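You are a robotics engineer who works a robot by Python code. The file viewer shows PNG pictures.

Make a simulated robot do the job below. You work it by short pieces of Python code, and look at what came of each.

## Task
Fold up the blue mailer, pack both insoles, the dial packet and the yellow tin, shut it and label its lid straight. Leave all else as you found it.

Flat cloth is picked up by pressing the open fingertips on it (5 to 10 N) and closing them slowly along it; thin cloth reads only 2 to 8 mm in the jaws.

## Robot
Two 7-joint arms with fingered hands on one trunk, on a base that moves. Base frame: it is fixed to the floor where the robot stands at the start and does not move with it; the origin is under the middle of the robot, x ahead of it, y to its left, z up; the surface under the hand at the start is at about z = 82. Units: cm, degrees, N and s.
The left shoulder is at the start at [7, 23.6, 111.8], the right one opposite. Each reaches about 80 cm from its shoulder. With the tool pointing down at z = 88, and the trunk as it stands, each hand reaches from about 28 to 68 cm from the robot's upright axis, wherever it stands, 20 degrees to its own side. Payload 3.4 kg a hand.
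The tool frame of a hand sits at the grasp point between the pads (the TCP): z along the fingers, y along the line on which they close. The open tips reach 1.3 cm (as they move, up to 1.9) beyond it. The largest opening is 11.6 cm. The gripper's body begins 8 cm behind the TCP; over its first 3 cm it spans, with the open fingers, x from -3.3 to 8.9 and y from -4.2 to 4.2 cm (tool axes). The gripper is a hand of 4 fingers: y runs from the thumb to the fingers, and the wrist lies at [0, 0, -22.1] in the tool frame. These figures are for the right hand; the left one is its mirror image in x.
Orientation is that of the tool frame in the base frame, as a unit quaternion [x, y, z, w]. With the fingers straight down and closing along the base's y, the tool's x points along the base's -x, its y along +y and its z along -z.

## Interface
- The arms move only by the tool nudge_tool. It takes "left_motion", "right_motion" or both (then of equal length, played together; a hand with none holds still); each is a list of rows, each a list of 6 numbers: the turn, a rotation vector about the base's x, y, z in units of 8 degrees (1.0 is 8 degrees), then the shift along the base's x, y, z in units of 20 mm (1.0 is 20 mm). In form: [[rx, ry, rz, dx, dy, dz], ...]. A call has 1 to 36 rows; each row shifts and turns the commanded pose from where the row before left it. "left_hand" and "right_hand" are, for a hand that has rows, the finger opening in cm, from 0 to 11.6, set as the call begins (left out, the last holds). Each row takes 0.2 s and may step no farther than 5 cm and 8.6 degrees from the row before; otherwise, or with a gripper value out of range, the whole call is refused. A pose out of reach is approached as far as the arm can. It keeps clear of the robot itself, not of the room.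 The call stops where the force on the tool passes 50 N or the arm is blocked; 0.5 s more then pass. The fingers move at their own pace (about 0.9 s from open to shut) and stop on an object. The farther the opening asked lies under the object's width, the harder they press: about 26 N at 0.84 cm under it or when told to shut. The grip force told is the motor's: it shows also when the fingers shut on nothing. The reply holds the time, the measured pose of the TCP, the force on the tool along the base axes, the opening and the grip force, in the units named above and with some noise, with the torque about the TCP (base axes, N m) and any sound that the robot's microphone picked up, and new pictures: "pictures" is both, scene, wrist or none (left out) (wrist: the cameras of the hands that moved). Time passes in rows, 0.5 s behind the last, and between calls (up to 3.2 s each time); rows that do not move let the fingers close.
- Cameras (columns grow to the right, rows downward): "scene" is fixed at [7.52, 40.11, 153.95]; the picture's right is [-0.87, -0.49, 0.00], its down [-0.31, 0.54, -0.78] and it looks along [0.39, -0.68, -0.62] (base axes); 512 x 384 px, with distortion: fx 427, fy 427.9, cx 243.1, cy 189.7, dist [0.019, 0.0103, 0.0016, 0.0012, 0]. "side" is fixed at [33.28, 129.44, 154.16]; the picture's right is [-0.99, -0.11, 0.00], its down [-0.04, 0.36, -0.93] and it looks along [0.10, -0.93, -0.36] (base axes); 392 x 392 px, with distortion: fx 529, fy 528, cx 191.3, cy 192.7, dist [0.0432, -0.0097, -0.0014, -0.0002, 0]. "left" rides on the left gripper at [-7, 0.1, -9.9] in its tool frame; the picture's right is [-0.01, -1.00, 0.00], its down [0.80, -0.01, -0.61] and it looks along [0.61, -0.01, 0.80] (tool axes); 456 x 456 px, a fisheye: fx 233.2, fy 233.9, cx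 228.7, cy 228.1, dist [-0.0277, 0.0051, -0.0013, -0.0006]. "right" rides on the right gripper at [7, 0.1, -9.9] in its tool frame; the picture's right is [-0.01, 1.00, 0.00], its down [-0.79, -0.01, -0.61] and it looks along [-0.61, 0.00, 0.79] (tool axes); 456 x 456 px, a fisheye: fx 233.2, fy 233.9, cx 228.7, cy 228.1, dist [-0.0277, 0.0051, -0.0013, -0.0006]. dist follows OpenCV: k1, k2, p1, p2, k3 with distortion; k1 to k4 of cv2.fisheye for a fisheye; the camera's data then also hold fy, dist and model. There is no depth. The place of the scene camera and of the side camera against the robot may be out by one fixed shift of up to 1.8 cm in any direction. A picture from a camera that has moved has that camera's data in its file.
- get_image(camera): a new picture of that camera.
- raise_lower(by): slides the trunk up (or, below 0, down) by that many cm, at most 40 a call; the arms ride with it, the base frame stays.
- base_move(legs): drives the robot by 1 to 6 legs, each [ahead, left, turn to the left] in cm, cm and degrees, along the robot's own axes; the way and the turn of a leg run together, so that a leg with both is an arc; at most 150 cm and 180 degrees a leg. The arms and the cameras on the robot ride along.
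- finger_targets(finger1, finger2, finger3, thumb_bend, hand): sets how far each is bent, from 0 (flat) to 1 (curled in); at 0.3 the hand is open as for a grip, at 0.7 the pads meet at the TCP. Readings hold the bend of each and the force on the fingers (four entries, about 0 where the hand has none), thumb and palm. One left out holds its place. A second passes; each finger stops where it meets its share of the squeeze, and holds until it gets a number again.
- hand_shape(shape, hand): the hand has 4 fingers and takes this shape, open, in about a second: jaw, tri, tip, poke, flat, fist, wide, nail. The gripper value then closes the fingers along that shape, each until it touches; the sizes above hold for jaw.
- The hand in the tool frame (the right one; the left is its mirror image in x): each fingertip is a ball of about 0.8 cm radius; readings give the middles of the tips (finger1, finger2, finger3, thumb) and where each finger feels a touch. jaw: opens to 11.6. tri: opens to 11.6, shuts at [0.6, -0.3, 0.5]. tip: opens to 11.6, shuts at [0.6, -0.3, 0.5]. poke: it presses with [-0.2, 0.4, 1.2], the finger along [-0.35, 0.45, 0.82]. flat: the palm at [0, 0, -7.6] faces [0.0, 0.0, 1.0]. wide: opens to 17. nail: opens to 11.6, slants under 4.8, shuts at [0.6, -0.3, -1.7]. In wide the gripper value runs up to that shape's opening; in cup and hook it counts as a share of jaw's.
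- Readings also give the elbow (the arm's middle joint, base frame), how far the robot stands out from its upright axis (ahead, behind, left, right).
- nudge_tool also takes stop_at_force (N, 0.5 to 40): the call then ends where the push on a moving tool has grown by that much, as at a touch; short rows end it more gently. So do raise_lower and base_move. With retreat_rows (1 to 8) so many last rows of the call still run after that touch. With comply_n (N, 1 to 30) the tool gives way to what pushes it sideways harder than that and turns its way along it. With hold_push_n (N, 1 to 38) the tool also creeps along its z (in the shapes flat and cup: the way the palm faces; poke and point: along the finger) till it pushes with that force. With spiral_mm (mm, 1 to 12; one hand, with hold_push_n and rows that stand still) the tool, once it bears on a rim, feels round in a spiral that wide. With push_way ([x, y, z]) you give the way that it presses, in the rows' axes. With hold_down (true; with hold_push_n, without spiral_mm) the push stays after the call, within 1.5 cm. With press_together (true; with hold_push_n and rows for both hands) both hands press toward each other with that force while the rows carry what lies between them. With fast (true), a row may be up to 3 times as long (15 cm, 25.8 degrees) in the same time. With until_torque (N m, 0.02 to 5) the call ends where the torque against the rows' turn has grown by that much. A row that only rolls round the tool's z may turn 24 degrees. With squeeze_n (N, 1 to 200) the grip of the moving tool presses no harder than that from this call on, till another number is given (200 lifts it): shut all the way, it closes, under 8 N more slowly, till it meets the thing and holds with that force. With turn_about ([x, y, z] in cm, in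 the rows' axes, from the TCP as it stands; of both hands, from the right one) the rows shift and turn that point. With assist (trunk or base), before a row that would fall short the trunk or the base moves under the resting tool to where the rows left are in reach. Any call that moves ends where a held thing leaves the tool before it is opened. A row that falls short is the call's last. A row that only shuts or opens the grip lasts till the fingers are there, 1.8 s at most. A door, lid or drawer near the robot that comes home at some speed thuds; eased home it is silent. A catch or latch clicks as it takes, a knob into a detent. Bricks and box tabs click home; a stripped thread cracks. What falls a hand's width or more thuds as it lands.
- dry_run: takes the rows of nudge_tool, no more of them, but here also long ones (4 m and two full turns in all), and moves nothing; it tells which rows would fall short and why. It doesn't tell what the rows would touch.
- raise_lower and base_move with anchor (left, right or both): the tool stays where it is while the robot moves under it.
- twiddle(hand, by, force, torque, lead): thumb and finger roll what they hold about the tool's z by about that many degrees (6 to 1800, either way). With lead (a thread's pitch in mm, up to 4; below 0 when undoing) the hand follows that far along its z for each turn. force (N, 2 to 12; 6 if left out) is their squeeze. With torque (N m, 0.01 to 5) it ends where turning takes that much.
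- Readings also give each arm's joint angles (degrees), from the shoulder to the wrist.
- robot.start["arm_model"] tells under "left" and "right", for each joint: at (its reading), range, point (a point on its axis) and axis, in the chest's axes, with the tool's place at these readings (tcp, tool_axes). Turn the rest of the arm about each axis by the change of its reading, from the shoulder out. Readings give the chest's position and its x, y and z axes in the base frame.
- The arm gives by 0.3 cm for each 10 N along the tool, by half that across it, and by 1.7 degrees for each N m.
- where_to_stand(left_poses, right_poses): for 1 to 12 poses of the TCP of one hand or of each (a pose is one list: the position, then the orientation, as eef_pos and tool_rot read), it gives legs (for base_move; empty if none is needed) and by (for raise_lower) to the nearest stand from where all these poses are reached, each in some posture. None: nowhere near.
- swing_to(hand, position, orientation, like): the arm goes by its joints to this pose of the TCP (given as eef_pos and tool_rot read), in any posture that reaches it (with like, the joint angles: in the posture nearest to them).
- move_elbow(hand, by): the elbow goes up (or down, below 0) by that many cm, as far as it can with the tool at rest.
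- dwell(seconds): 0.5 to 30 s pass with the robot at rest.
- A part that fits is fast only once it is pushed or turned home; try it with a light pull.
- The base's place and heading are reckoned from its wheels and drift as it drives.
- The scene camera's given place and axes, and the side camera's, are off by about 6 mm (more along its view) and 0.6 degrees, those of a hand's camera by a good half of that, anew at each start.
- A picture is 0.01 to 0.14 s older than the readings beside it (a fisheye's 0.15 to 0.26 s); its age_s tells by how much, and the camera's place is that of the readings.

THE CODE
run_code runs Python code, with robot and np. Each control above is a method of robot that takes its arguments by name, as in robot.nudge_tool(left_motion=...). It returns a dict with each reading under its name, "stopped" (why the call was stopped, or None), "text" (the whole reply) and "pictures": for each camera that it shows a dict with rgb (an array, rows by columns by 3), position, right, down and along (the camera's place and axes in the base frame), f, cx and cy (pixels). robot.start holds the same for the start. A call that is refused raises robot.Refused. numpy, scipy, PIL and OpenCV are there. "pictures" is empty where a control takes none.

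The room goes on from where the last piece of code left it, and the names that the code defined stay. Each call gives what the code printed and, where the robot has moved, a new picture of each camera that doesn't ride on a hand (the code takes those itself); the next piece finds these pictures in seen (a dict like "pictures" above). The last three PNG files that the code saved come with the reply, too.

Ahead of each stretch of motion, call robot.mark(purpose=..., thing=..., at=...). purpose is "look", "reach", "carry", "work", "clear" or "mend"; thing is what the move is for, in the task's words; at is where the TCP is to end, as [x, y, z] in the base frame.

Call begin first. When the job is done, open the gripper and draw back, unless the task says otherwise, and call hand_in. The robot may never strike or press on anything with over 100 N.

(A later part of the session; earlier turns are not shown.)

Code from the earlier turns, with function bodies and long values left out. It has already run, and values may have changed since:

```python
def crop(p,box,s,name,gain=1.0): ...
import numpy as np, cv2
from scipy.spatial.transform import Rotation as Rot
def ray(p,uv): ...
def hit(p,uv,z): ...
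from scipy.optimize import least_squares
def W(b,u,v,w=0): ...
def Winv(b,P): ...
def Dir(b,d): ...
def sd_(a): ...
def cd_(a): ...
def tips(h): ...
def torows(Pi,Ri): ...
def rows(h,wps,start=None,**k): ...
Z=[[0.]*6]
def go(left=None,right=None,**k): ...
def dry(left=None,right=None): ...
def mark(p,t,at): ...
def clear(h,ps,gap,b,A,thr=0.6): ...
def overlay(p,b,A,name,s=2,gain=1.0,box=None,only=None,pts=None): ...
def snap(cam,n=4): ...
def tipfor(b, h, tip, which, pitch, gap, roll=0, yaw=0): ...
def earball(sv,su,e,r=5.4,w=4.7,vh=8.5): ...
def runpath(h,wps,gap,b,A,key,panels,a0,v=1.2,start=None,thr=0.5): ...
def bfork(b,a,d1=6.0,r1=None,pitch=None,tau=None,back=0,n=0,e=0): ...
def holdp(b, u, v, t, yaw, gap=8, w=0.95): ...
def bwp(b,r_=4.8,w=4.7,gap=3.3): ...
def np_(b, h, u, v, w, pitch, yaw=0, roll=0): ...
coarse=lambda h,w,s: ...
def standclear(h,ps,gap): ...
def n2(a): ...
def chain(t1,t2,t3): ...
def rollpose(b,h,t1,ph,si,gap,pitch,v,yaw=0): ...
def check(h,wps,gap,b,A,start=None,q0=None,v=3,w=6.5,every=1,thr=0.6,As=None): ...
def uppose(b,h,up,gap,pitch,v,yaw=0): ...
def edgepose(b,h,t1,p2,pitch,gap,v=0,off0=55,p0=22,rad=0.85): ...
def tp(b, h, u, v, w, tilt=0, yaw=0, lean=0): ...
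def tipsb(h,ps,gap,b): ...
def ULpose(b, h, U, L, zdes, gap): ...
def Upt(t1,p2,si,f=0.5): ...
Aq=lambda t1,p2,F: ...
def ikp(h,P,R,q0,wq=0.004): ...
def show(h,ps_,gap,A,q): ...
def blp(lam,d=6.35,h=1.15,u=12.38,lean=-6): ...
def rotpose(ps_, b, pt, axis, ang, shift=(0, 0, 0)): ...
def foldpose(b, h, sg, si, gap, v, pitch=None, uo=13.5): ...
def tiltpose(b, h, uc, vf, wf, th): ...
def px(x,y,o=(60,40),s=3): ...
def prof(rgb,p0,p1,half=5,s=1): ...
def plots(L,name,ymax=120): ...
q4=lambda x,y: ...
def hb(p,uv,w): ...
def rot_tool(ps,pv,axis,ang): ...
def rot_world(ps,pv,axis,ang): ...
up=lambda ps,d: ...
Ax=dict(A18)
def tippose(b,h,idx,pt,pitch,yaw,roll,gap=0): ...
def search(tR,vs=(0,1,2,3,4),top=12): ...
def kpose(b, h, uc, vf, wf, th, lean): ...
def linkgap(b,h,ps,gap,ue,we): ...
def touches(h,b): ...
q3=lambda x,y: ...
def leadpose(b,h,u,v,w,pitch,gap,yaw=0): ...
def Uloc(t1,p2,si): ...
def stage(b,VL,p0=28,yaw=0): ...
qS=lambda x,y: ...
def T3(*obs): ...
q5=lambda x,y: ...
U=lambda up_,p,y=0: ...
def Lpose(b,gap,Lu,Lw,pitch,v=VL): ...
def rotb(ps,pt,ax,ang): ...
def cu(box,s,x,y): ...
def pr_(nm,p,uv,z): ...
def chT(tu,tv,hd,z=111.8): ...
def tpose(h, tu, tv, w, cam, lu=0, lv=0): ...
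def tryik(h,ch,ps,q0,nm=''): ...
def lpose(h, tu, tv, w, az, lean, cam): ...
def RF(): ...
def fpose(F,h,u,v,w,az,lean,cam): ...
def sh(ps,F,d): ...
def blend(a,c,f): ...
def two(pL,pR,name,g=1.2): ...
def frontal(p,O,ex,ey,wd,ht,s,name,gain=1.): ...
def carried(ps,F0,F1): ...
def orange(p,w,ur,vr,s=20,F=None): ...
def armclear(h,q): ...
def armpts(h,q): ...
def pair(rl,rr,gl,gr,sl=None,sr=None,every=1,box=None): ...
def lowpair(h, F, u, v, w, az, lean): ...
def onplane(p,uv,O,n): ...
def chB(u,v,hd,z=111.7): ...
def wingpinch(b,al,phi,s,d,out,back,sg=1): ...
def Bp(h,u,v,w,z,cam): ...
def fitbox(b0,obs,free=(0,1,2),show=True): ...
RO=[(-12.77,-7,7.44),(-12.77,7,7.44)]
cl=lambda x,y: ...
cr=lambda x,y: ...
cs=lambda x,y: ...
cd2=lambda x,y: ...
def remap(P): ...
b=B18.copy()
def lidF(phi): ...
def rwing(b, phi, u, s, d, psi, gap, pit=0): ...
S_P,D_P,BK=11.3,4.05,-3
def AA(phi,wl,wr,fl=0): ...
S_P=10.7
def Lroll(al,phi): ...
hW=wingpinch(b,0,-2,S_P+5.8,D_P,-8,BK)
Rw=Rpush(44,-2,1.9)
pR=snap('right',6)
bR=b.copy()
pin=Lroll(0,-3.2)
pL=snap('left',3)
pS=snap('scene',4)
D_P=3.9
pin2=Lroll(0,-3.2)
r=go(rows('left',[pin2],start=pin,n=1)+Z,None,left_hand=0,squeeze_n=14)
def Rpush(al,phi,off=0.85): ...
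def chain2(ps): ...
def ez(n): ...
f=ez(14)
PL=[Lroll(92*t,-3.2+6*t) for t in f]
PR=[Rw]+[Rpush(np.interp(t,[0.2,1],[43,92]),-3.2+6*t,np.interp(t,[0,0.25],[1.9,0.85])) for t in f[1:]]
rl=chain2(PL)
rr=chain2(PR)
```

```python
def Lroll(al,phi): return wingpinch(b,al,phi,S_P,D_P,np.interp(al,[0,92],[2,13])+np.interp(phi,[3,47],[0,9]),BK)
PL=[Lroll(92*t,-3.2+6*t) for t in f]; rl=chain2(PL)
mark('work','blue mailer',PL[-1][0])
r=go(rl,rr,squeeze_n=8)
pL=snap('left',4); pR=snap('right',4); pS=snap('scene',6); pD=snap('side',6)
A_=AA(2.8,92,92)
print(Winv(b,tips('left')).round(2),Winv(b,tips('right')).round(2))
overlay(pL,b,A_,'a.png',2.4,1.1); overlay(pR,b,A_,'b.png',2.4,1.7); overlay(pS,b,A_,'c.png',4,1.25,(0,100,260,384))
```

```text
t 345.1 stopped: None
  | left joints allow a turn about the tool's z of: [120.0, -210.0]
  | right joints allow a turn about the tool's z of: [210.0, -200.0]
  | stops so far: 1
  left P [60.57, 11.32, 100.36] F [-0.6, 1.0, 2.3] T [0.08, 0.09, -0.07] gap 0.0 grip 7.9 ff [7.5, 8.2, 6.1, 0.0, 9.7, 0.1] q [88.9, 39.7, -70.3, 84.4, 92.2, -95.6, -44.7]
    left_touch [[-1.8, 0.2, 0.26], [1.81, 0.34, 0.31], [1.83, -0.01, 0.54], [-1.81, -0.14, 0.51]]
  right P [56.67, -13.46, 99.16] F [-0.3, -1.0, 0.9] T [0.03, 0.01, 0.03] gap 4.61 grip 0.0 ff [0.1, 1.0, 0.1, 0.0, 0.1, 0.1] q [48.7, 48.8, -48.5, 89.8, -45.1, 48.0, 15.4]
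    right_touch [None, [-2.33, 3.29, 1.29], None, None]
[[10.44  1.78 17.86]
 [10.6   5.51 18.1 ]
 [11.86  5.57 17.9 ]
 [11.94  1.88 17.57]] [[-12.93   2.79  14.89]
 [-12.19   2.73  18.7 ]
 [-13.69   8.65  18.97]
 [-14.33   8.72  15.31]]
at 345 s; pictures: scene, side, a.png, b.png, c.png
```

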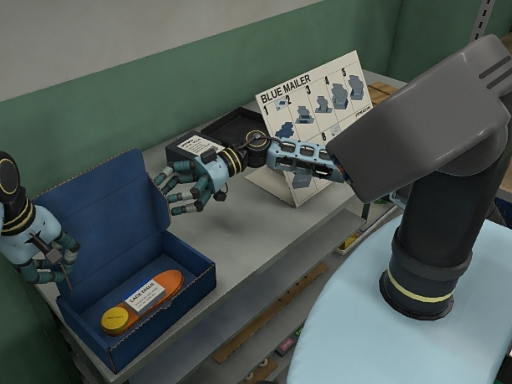

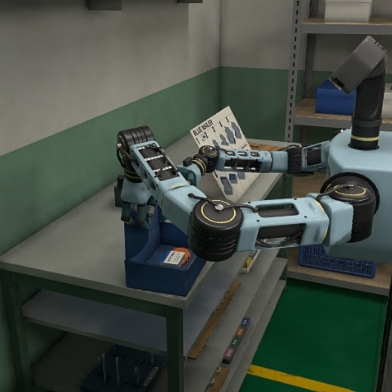

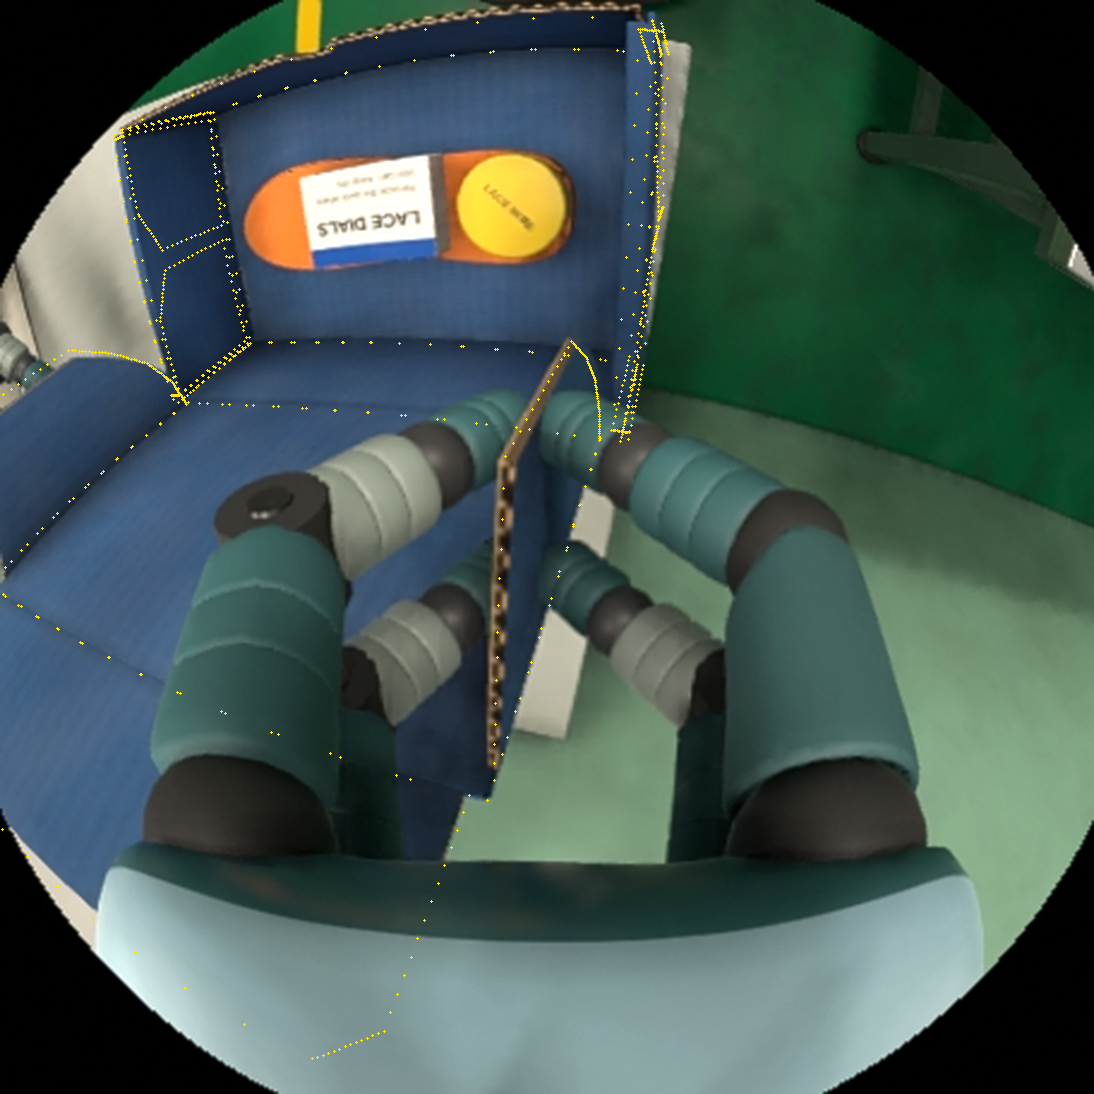

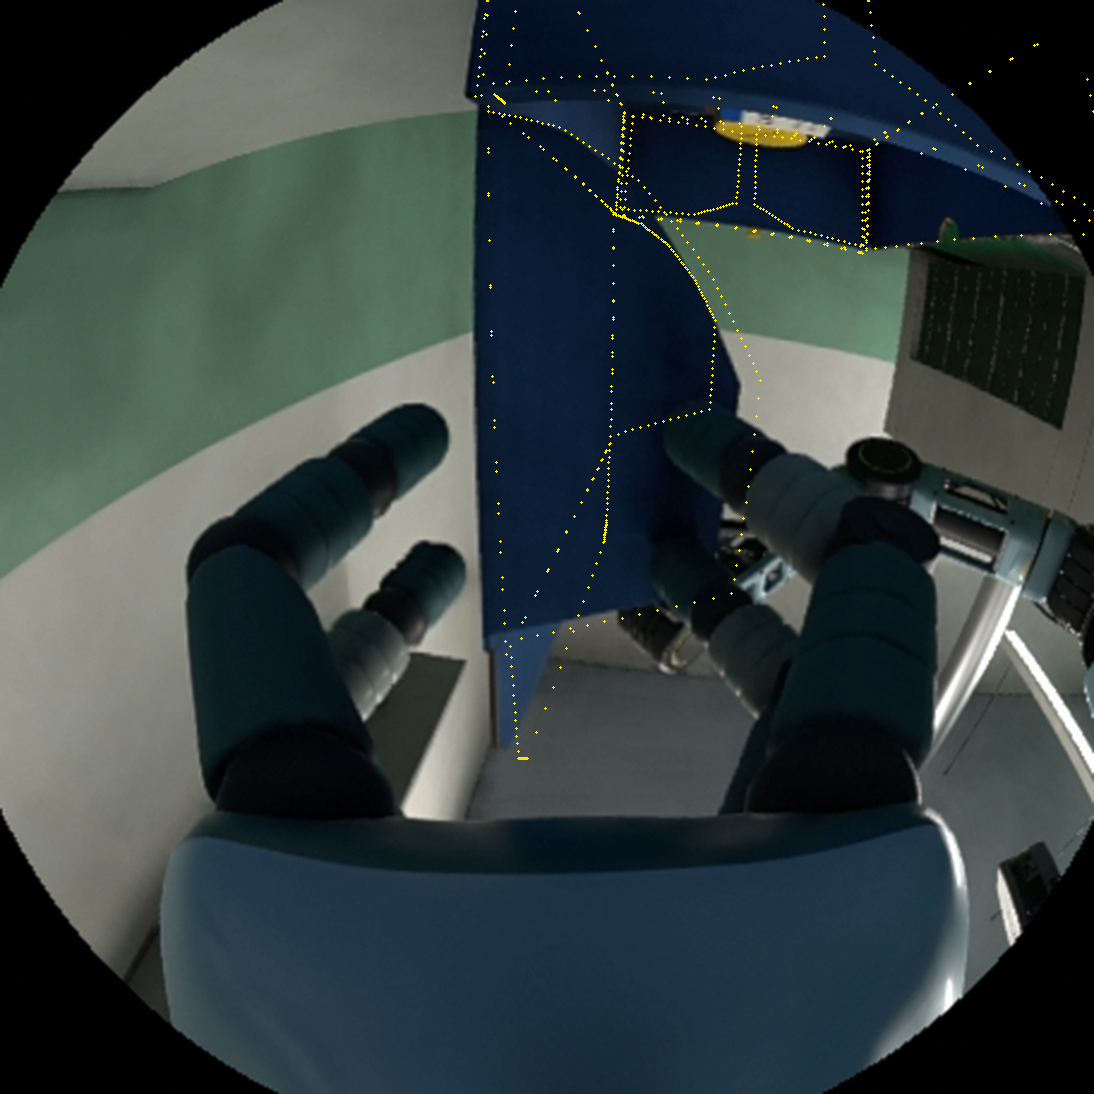

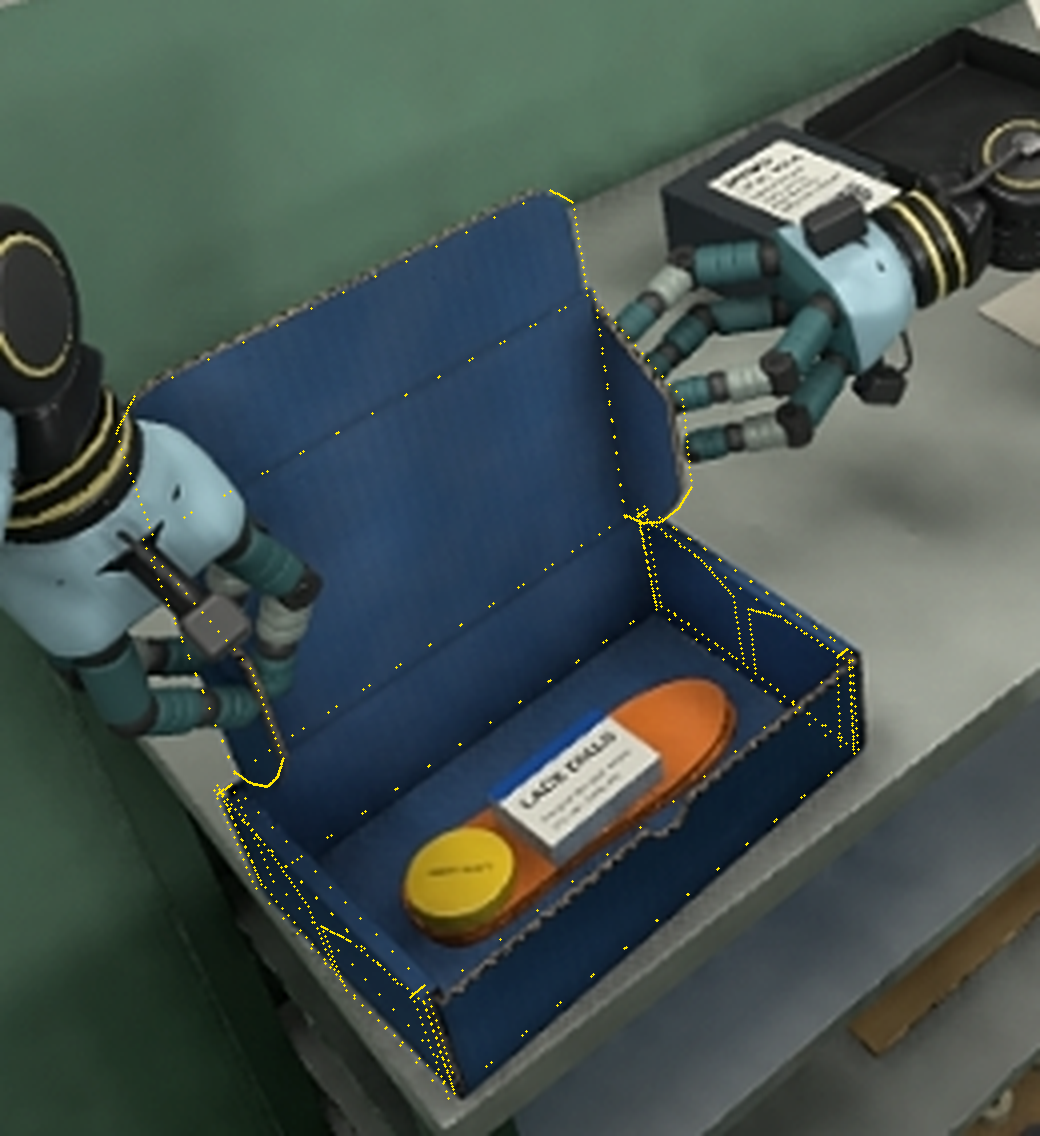

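```python
def fit6(b0,obs,show=True):
    def Wx(x,g):
        g=np.array(g,float); X=W(b0,*g)-W(b0,0,0,0); return W(b0,0,0,0)+Rot.from_rotvec(Dir(b0,np.radians(x[3:]))).apply(X)+Dir(b0,x[:3])
    def res(x):
        o=[]
        for p,uv,g in obs:
            r_=ray(p,uv); g=np.array(g,float)
            if g.ndim==1:
                X=Wx(x,g)-p['position']; e=X/np.linalg.norm(X)-r_; o+=[e@p['right']*p['f'],e@p['down']*p['f']]
            else:
                n=np.cross(Wx(x,g[0])-p['position'],Wx(x,g[1])-p['position']); o.append(r_@n/np.linalg.norm(n)*p['f'])
        return np.array(o)
    f=least_squares(res,np.zeros(6),loss='soft_l1')
    if show: print('shift',f.x[:3].round(2),'rot about u,v,w',f.x[3:].round(2),'corner z',[round(Wx(f.x,g)[2]-b0[3],2) for g in [(12.7,-8,0),(12.7,8,0),(-12.7,-8,0),(-12.7,8,0)]],'res',res(f.x).round(1))
    return f.x
crop(pS,(40,210,230,384),6,'a.png',1.4); crop(pL,(30,0,300,200),4.5,'b.png',1.2); overlay(pD,b,A_,'c.png',8,1.25,(110,215,230,305))
```

```text
at 345 s; pictures: a.png, b.png, c.png
```

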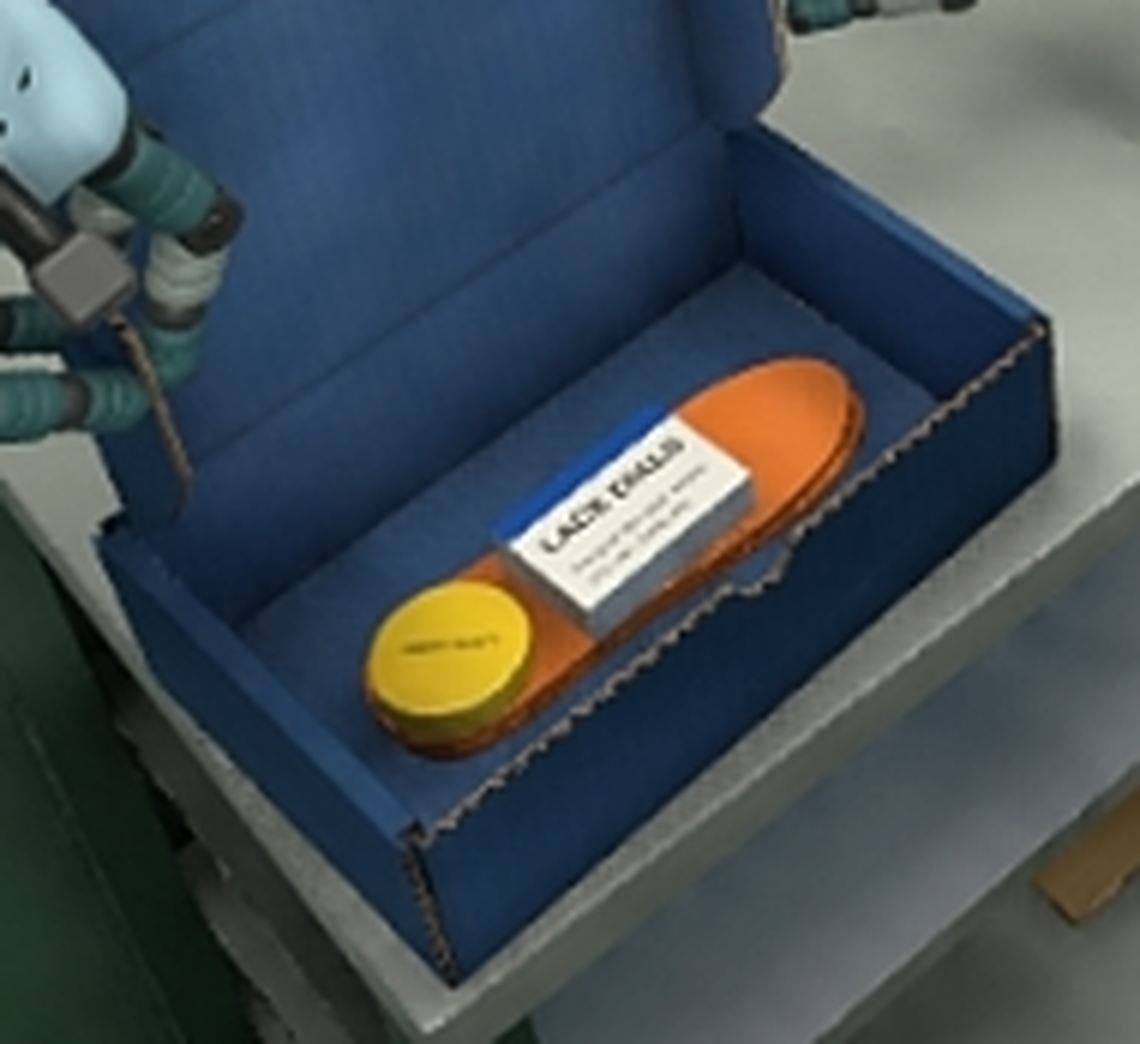

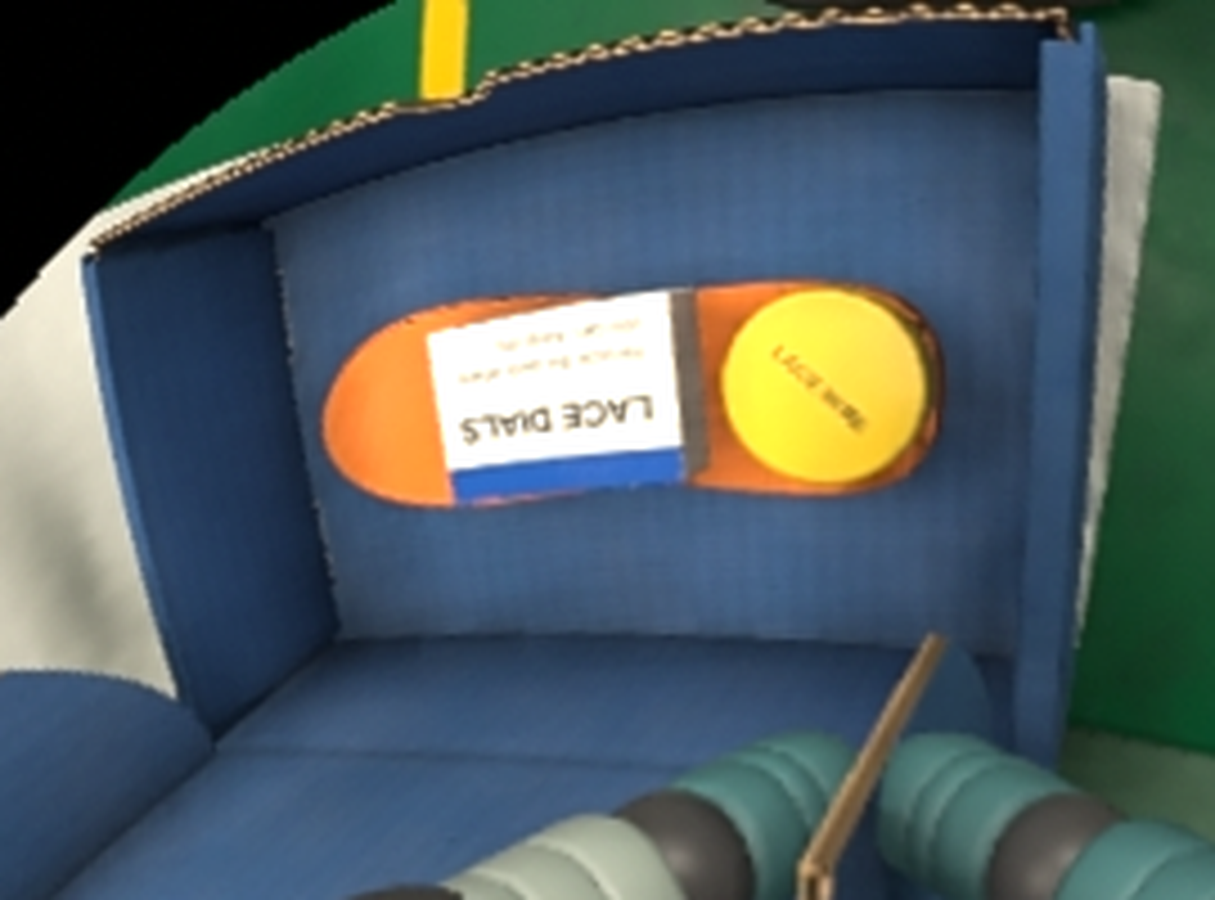

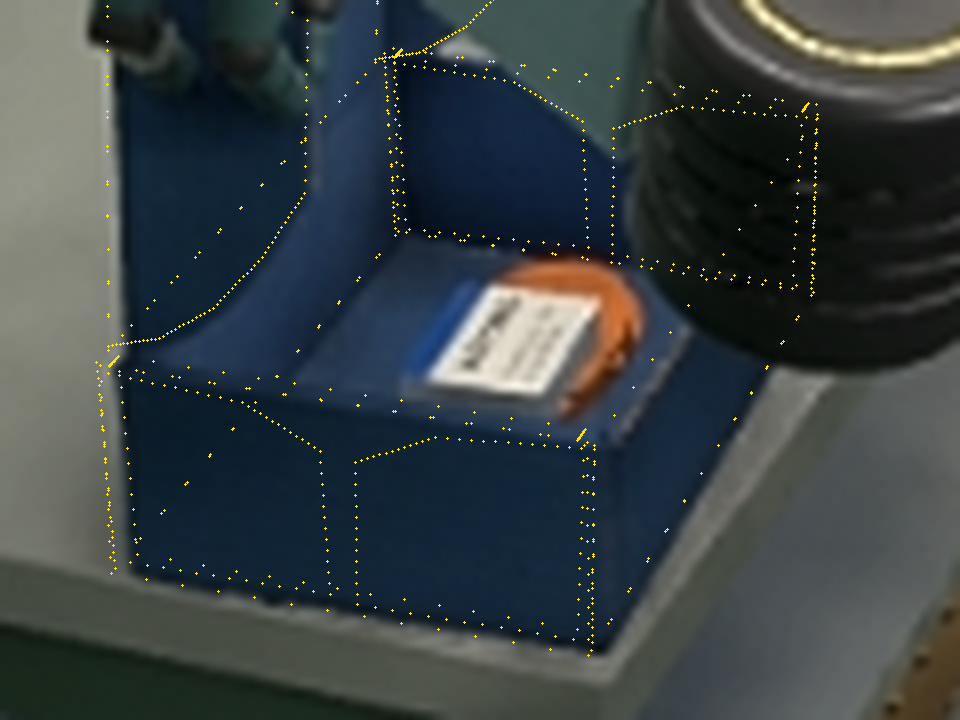

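```python
cl=lambda x,y:(pL,cu((30,0),4.5,x,y)); cs=lambda x,y:(pS,cu((40,210),6,x,y)); cd2=lambda x,y:(pD,cu((110,215),8,x,y))
LI=[(11.92,-7,7.44),(11.92,7,7.44)]; LO=[(12.77,-7,7.44),(12.77,7,7.44)]; FFl=[(-12,-7.87,0.22),(12,-7.87,0.22)]; BF2=[(-12,7.87,0.22),(12,7.87,0.22)]
obsL=[cl(*a)+(g,) for a,g in [((335,638),(-11.95,7.87,0.22)),((600,634),BF2),((1000,657),BF2),((272,220),(-11.95,-7.87,0.22)),((600,115),FFl),((1000,92),FFl),((1040,100),LI),((1017,650),LI),((90,300),RO),((165,650),RO)]]
obsS=[cs(*a)+(g,) for a,g in [((455,988),(12.77,-8.05,0.02)),((1058,462),(-12.77,-8.05,0.02)),((745,260),(-11.95,7.87,0.22)),((98,543),(12.77,8.0,7.44)),((405,850),(12.77,-8.0,7.44)),((760,122),(-12.77,7.9,7.44))]]
obsS+=[cd2(*a)+(g,) for a,g in [((132,575),(12.77,8.05,0.02)),((607,655),(12.77,-8.05,0.02))]]
fit6(b,obsL); fit6(b,obsS); fit6(b,obsL+obsS)
B19=fitbox(b,obsL+obsS); print(Winv(b,B19[[0,1,3]]),B19[2]-b[2])
print(Winv(B19,tips('left')).round(2),Winv(B19,tips('right')).round(2))
for a in [(100,245),(300,140),(700,35),(1040,12)]: print(Winv(B19,hit(*cl(*a),b[3]+7.25)).round(2))
for a in [(220,748),(450,757),(680,768)]: print(Winv(B19,hit(*cl(*a),b[3]+7.35)).round(2))
print('wing corner',Winv(B19,hit(*cl(935,637),b[3]+14.3)).round(2))
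```

```text
shift [-0.37 -0.16 -0.56] rot about u,v,w [-0.85 -0.6   0.82] corner z [np.float64(-0.81), np.float64(-0.58), np.float64(-0.54), np.float64(-0.31)] res [ 0.8  0.3  0.2  0.2  0.1 -1.  -1.5  0.3  0.2 -0.2 -0.3 -0.6]
shift [-0.32 -0.37 -0.37] rot about u,v,w [0.28 0.79 0.79] corner z [np.float64(-0.16), np.float64(-0.23), np.float64(-0.51), np.float64(-0.58)] res [ 0.1  0.8  1.   0.9  0.3  0.2 -0.1 -1.   0.2 -0.5 -2.8 -2.1 -0.6  0.5
  0.4  0.3]
shift [-0.3  -0.21 -0.43] rot about u,v,w [-0.2   0.07  0.74] corner z [np.float64(-0.44), np.float64(-0.39), np.float64(-0.47), np.float64(-0.42)] res [ 1.3 -0.3  0.5 -0.1  0.1 -1.3 -0.8  1.  -0.4 -0.8 -0.6 -0.4 -0.1  1.
  0.4  0.5 -0.2 -0.5 -0.5 -0.6 -0.3  0.3 -3.5 -2.6 -1.1  0.9 -0.3  1.1]
[ 54.     1.   -12.77  82.13] res [ 0.1  0.1  0.2 -0.3 -1.2 -1.4  0.8  2.8  0.3 -0.  -2.8 -2.3 -0.5  0.7
  0.4 -0.3 -0.4 -1.2 -1.2 -1.2 -0.8 -0.3 -3.8 -3.5 -0.9 -0.   0.2 -0. ]
[-0.20751593 -0.34743842  0.        ] 0.7698657538379621
[[10.62  2.27 17.86]
 [10.73  6.   18.1 ]
 [11.99  6.08 17.9 ]
 [12.11  2.39 17.57]] [[-12.77   2.96  14.89]
 [-12.02   2.91  18.7 ]
 [-13.6    8.81  18.97]
 [-14.24   8.88  15.31]]
[-11.56  -7.76   7.25]
[-3.77 -8.06  7.25]
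[ 5.84 -8.    7.25]
[11.85 -8.11  7.25]
[-11.15   8.18   7.35]
[-2.11  8.29  7.35]
[4.42 8.2  7.35]
wing corner [11.53  1.71 14.3 ]
at 345 s; pictures: none, as the robot has not moved
```

```python
Lc=PL[-1]; Rc=PR[-1]; b=B19.copy(); b[3]=82.06; HV=8.25
bR=b.copy(); bR[:2]=W(b,0,0.2,0)[:2]
def about(ps,pt,axis,ang):
    Q=Rot.from_rotvec(np.array(axis)*np.radians(ang)).as_matrix(); return pt+Q@(ps[0]-pt),Q@ps[1]
hinge=lambda b:W(b,0,HV,7.35); uax=Dir(b,(1,0,0))
def Larc(dphi,dlean):
    ps=about(Lc,Lc[0]+0.48*Lc[1][:,2],Dir(b,(0,1,0)),dlean)
    return about(ps,hinge(b),uax,-dphi)
print(Winv(b,Larc(46,0)[0]),Winv(b,Larc(0,9)[0]-22*Larc(0,9)[1][:,2]),Winv(b,Larc(0,0)[0]-22*Larc(0,0)[1][:,2]))
```

```text
[11.62231113 -2.45927648 12.14133191] [13.09029003  1.98536362 40.22104495] [16.56003871  1.98536362 39.6999475 ]
at 345 s; pictures: none, as the robot has not moved
```

```python
def Larc(dphi,dlean):
    ps=about(Lc,Lc[0]+0.48*Lc[1][:,2],Dir(b,(0,1,0)),-dlean)
    return about(ps,hinge(b),uax,-dphi)
def Rarc(phi):
    pit=np.interp(phi,[1.5,40],[9.4,0]); psi=np.interp(phi,[1.5,15,48],[-13.2,-6,15]); d=np.interp(phi,[1.5,20],[5.15,4.65]); ut=np.interp(phi,[1.5,48],[-12.05,-12.15])
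    return rwing(bR,phi,ut-3.8*sd_(pit)*cd_(psi),7.8,d-3.8*sd_(pit)*sd_(psi),psi,4.5,pit)
print(Winv(b,Rarc(1.5)[0]).round(2),Winv(b,Rc[0]).round(2))
f=ez(13); PH=1.5+47*f
PL=[Larc(p_-1.5,8*t) for p_,t in zip(PH,f)]; PR=[Rc]+[Rarc(p_) for p_ in PH[1:]]
for i in range(0,14,2):
    A_=AA(PH[i],92,93); print(round(PH[i]),Winv(b,PL[i][0]).round(1),clear('left',PL[i],0.2,b,A_,1),Winv(b,PR[i][0]).round(1),clear('right',PR[i],4.6,bR,A_,0.8),standclear('right',PR[i],4.5))
rl=chain2(PL); rr=chain2(PR); d=dry(rl,rr)
```

```text
[-13.51   5.84  17.04] [-13.51   5.88  17.05]
2 [11.6  4.3 18.4] ['lid:tip 0.87', 'flap:prox 0.91', 'wL:tip -0.19'] [-13.5   5.9  17.1] ['wR:tip -0.13'] (6.0, 'wrist')
7 [11.6  3.1 17.9] ['lid:tip 0.87', 'flap:prox 0.90', 'wL:tip -0.19'] [-13.3   5.1  16.7] ['wR:tip -0.08'] (5.5, 'wrist')
15 [11.6  1.8 17.1] ['lid:tip 0.87', 'flap:prox 0.89', 'wL:tip -0.19'] [-13.1   4.1  16.3] ['wR:tip -0.07'] (5.1, 'wrist')
23 [11.7  0.5 16.1] ['lid:tip 0.87', 'flap:prox 0.89', 'wL:tip -0.19'] [-12.8   3.2  15.7] ['lid:tip 0.75', 'wR:tip -0.06'] (5.0, 'wrist')
31 [11.7 -0.6 15. ] ['lid:tip 0.87', 'flap:prox 0.88', 'wL:tip -0.20'] [-12.4   2.1  14.9] ['lid:tip 0.59', 'wR:tip -0.04'] (5.3, 'wrist')
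39 [11.7 -1.6 13.7] ['lid:tip 0.87', 'flap:prox 0.88', 'wL:tip -0.20'] [-12.1   1.2  13.9] ['lid:tip 0.52', 'wR:tip -0.02'] (5.8, 'wrist')
47 [11.7 -2.4 12.3] ['lid:tip 0.87', 'flap:prox 0.88', 'wL:tip -0.20'] [-11.9   0.3  12.9] ['lid:tip 0.41', 'wR:tip 0.00'] (6.5, 'wrist')
dry [13, 13] every row is in reach
left fingertips at the last pose, as now bent (base frame): [[52.8, 12.3, 92.4], [55.2, 11.9, 95.4], [55.8, 13.2, 95.1], [53.6, 13.6, 92.1]]
right fingertips at the last pose, as now bent (base frame): [[50.8, -10.8, 91.2], [48.0, -10.2, 93.6], [52.1, -9.5, 98.1], [54.9, -10.1, 95.7]]
at 345 s; pictures: scene, side
```

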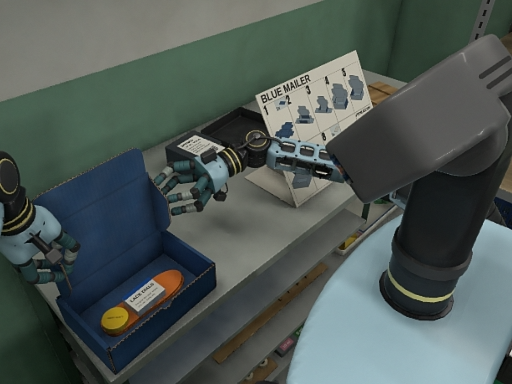

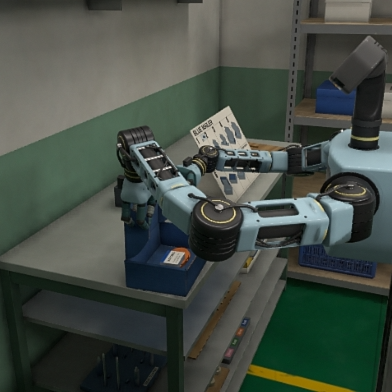

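```python
mark('work','blue mailer',PL[-1][0])
r=go(rl,rr)
pL=snap('left',4); pR=snap('right',4); pS=snap('scene',6); pD=snap('side',6)
A_=AA(48.5,92,92)
print(Winv(b,tips('left')).round(2),Winv(b,tips('right')).round(2))
overlay(pL,b,A_,'a.png',2.4,1.1); overlay(pR,bR,A_,'b.png',2.4,1.7); overlay(pS,b,A_,'c.png',4,1.25,(0,130,280,384))
```

```text
t 348.5 stopped: None
  | left joints allow a turn about the tool's z of: [160.0, -270.0]
  | right joints allow a turn about the tool's z of: [250.0, -140.0]
  | stops so far: 1
  left P [53.94, 13.1, 94.09] F [1.2, -0.1, 2.2] T [0.11, 0.01, 0.02] gap 0.11 grip 8.7 ff [7.7, 8.6, 6.8, 0.0, 9.9, 0.1] q [62.7, 78.0, -74.9, 140.7, 33.9, -45.9, -17.0]
    left_touch [[-1.87, 0.32, 0.22], [1.89, 0.23, 0.32], [1.85, -0.11, 0.67], [-1.85, -0.19, 0.57]]
  right P [51.55, -10.63, 94.7] F [-0.3, -1.1, 0.1] T [0.0, 0.02, 0.04] gap 4.63 grip 0.2 ff [0.1, 1.0, 0.1, 0.0, 0.0, 0.0] q [47.3, 36.7, -44.0, 75.3, -49.1, 78.1, -39.2]
    right_touch [None, [-2.31, 3.29, 1.39], None, None]
[[10.84 -3.83 10.51]
 [10.99 -1.43 13.39]
 [12.21 -1.11 13.19]
 [12.16 -3.43 10.21]] [[-12.34  -0.35   9.08]
 [-12.25  -3.3   11.6 ]
 [-10.76   0.66  16.08]
 [-10.76   3.47  13.58]]
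at 348 s; pictures: scene, side, a.png, b.png, c.png
```

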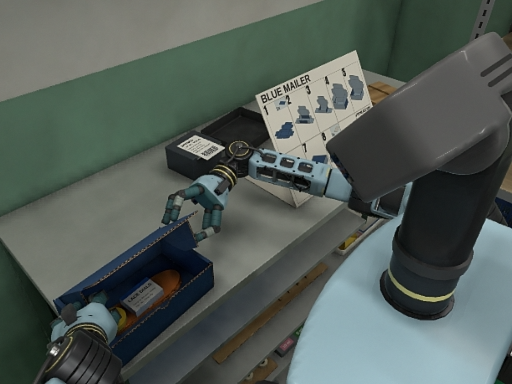

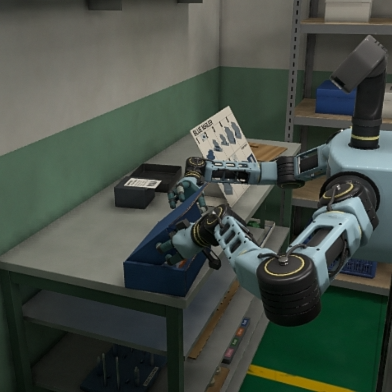

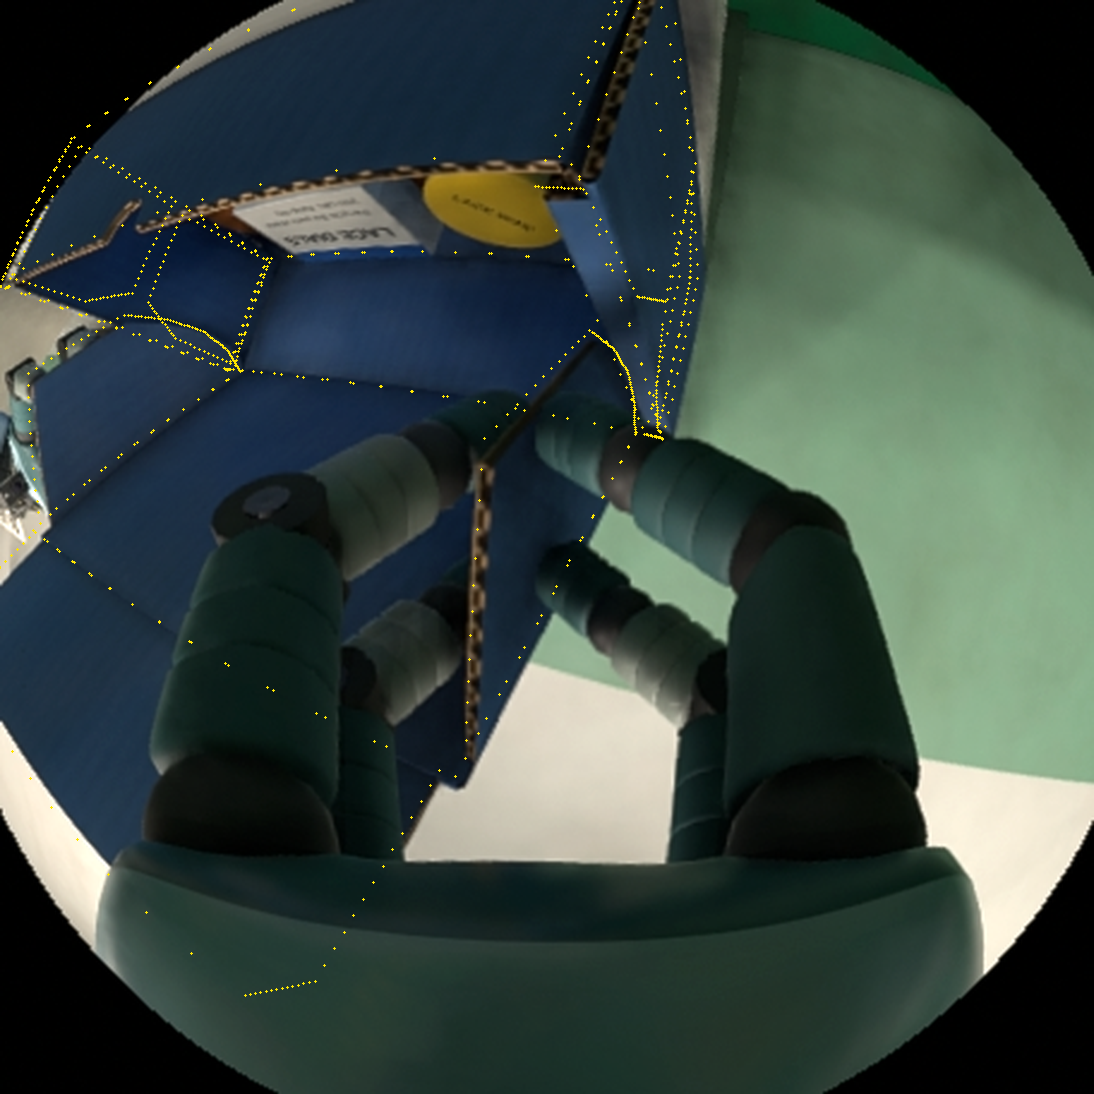

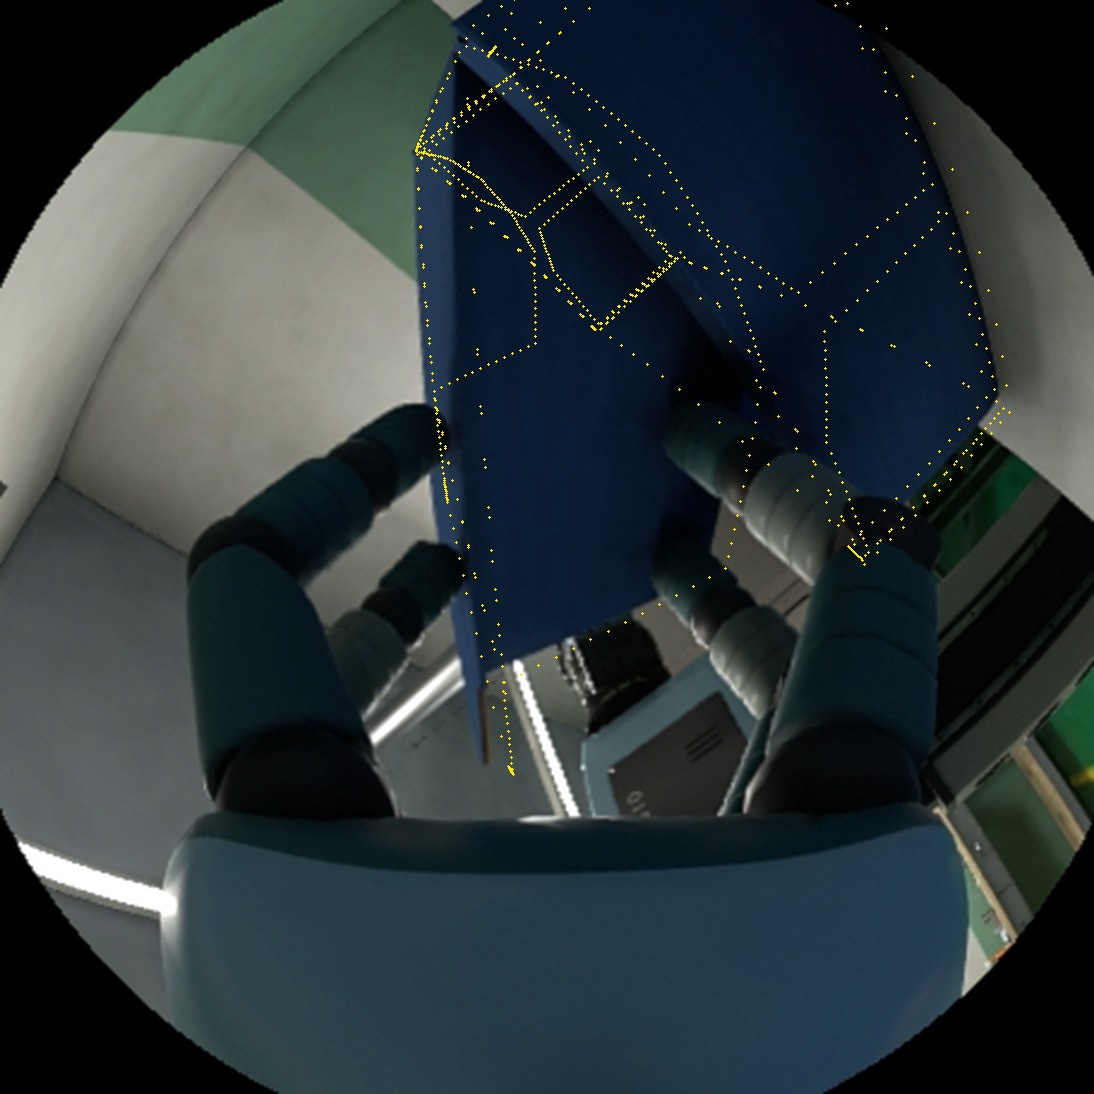

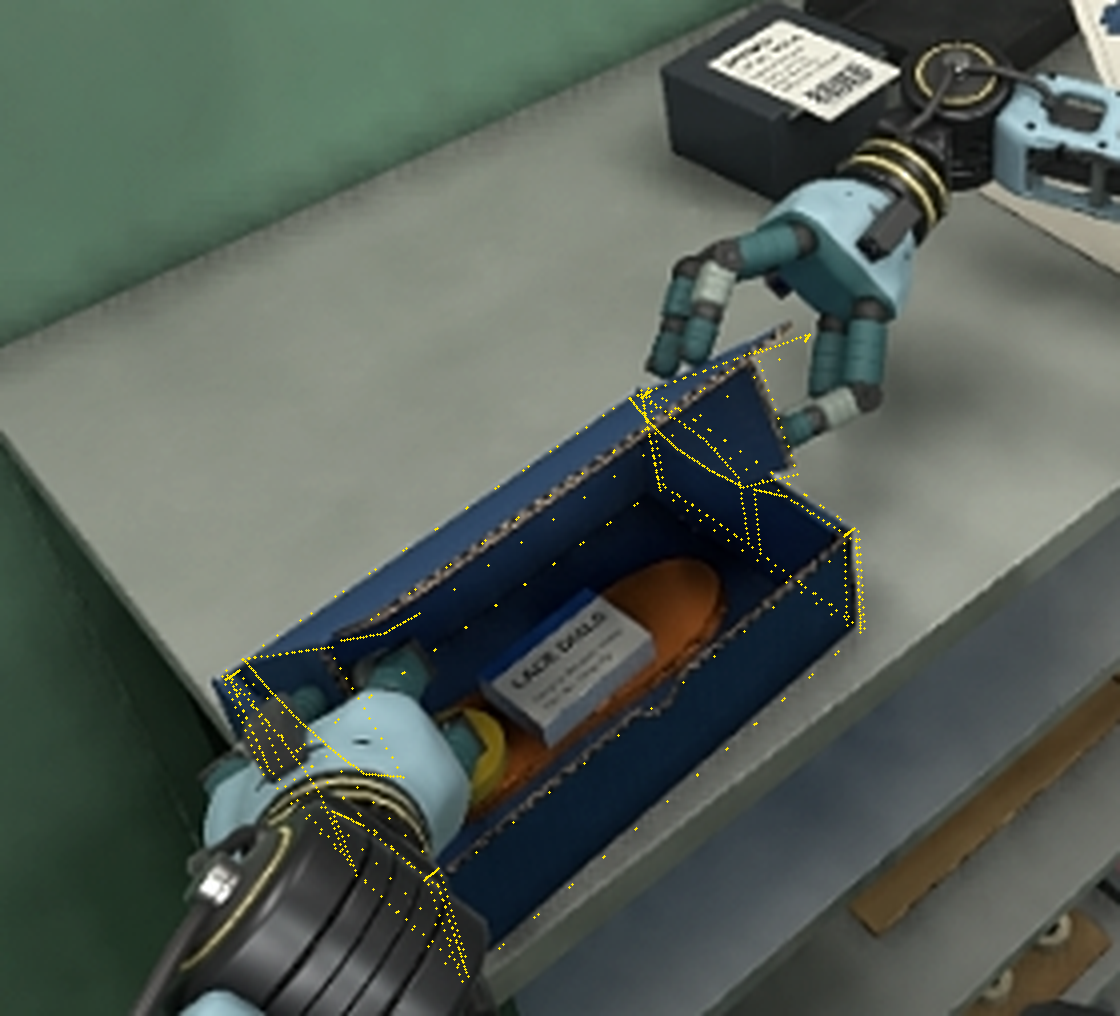

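```python
crop(pR,(150,0,440,330),3.5,'a.png',3.2); crop(pL,(0,0,320,230),4,'b.png',1.5); crop(pS,(40,200,230,384),6,'c.png',1.4)
print(Winv(b,pR['position']),Winv(b,pL['position']))
```

```text
[-21.3603714    7.06213829  10.20802152] [ 15.01702333 -13.75493717  11.96247221]
at 348 s; pictures: a.png, b.png, c.png
```

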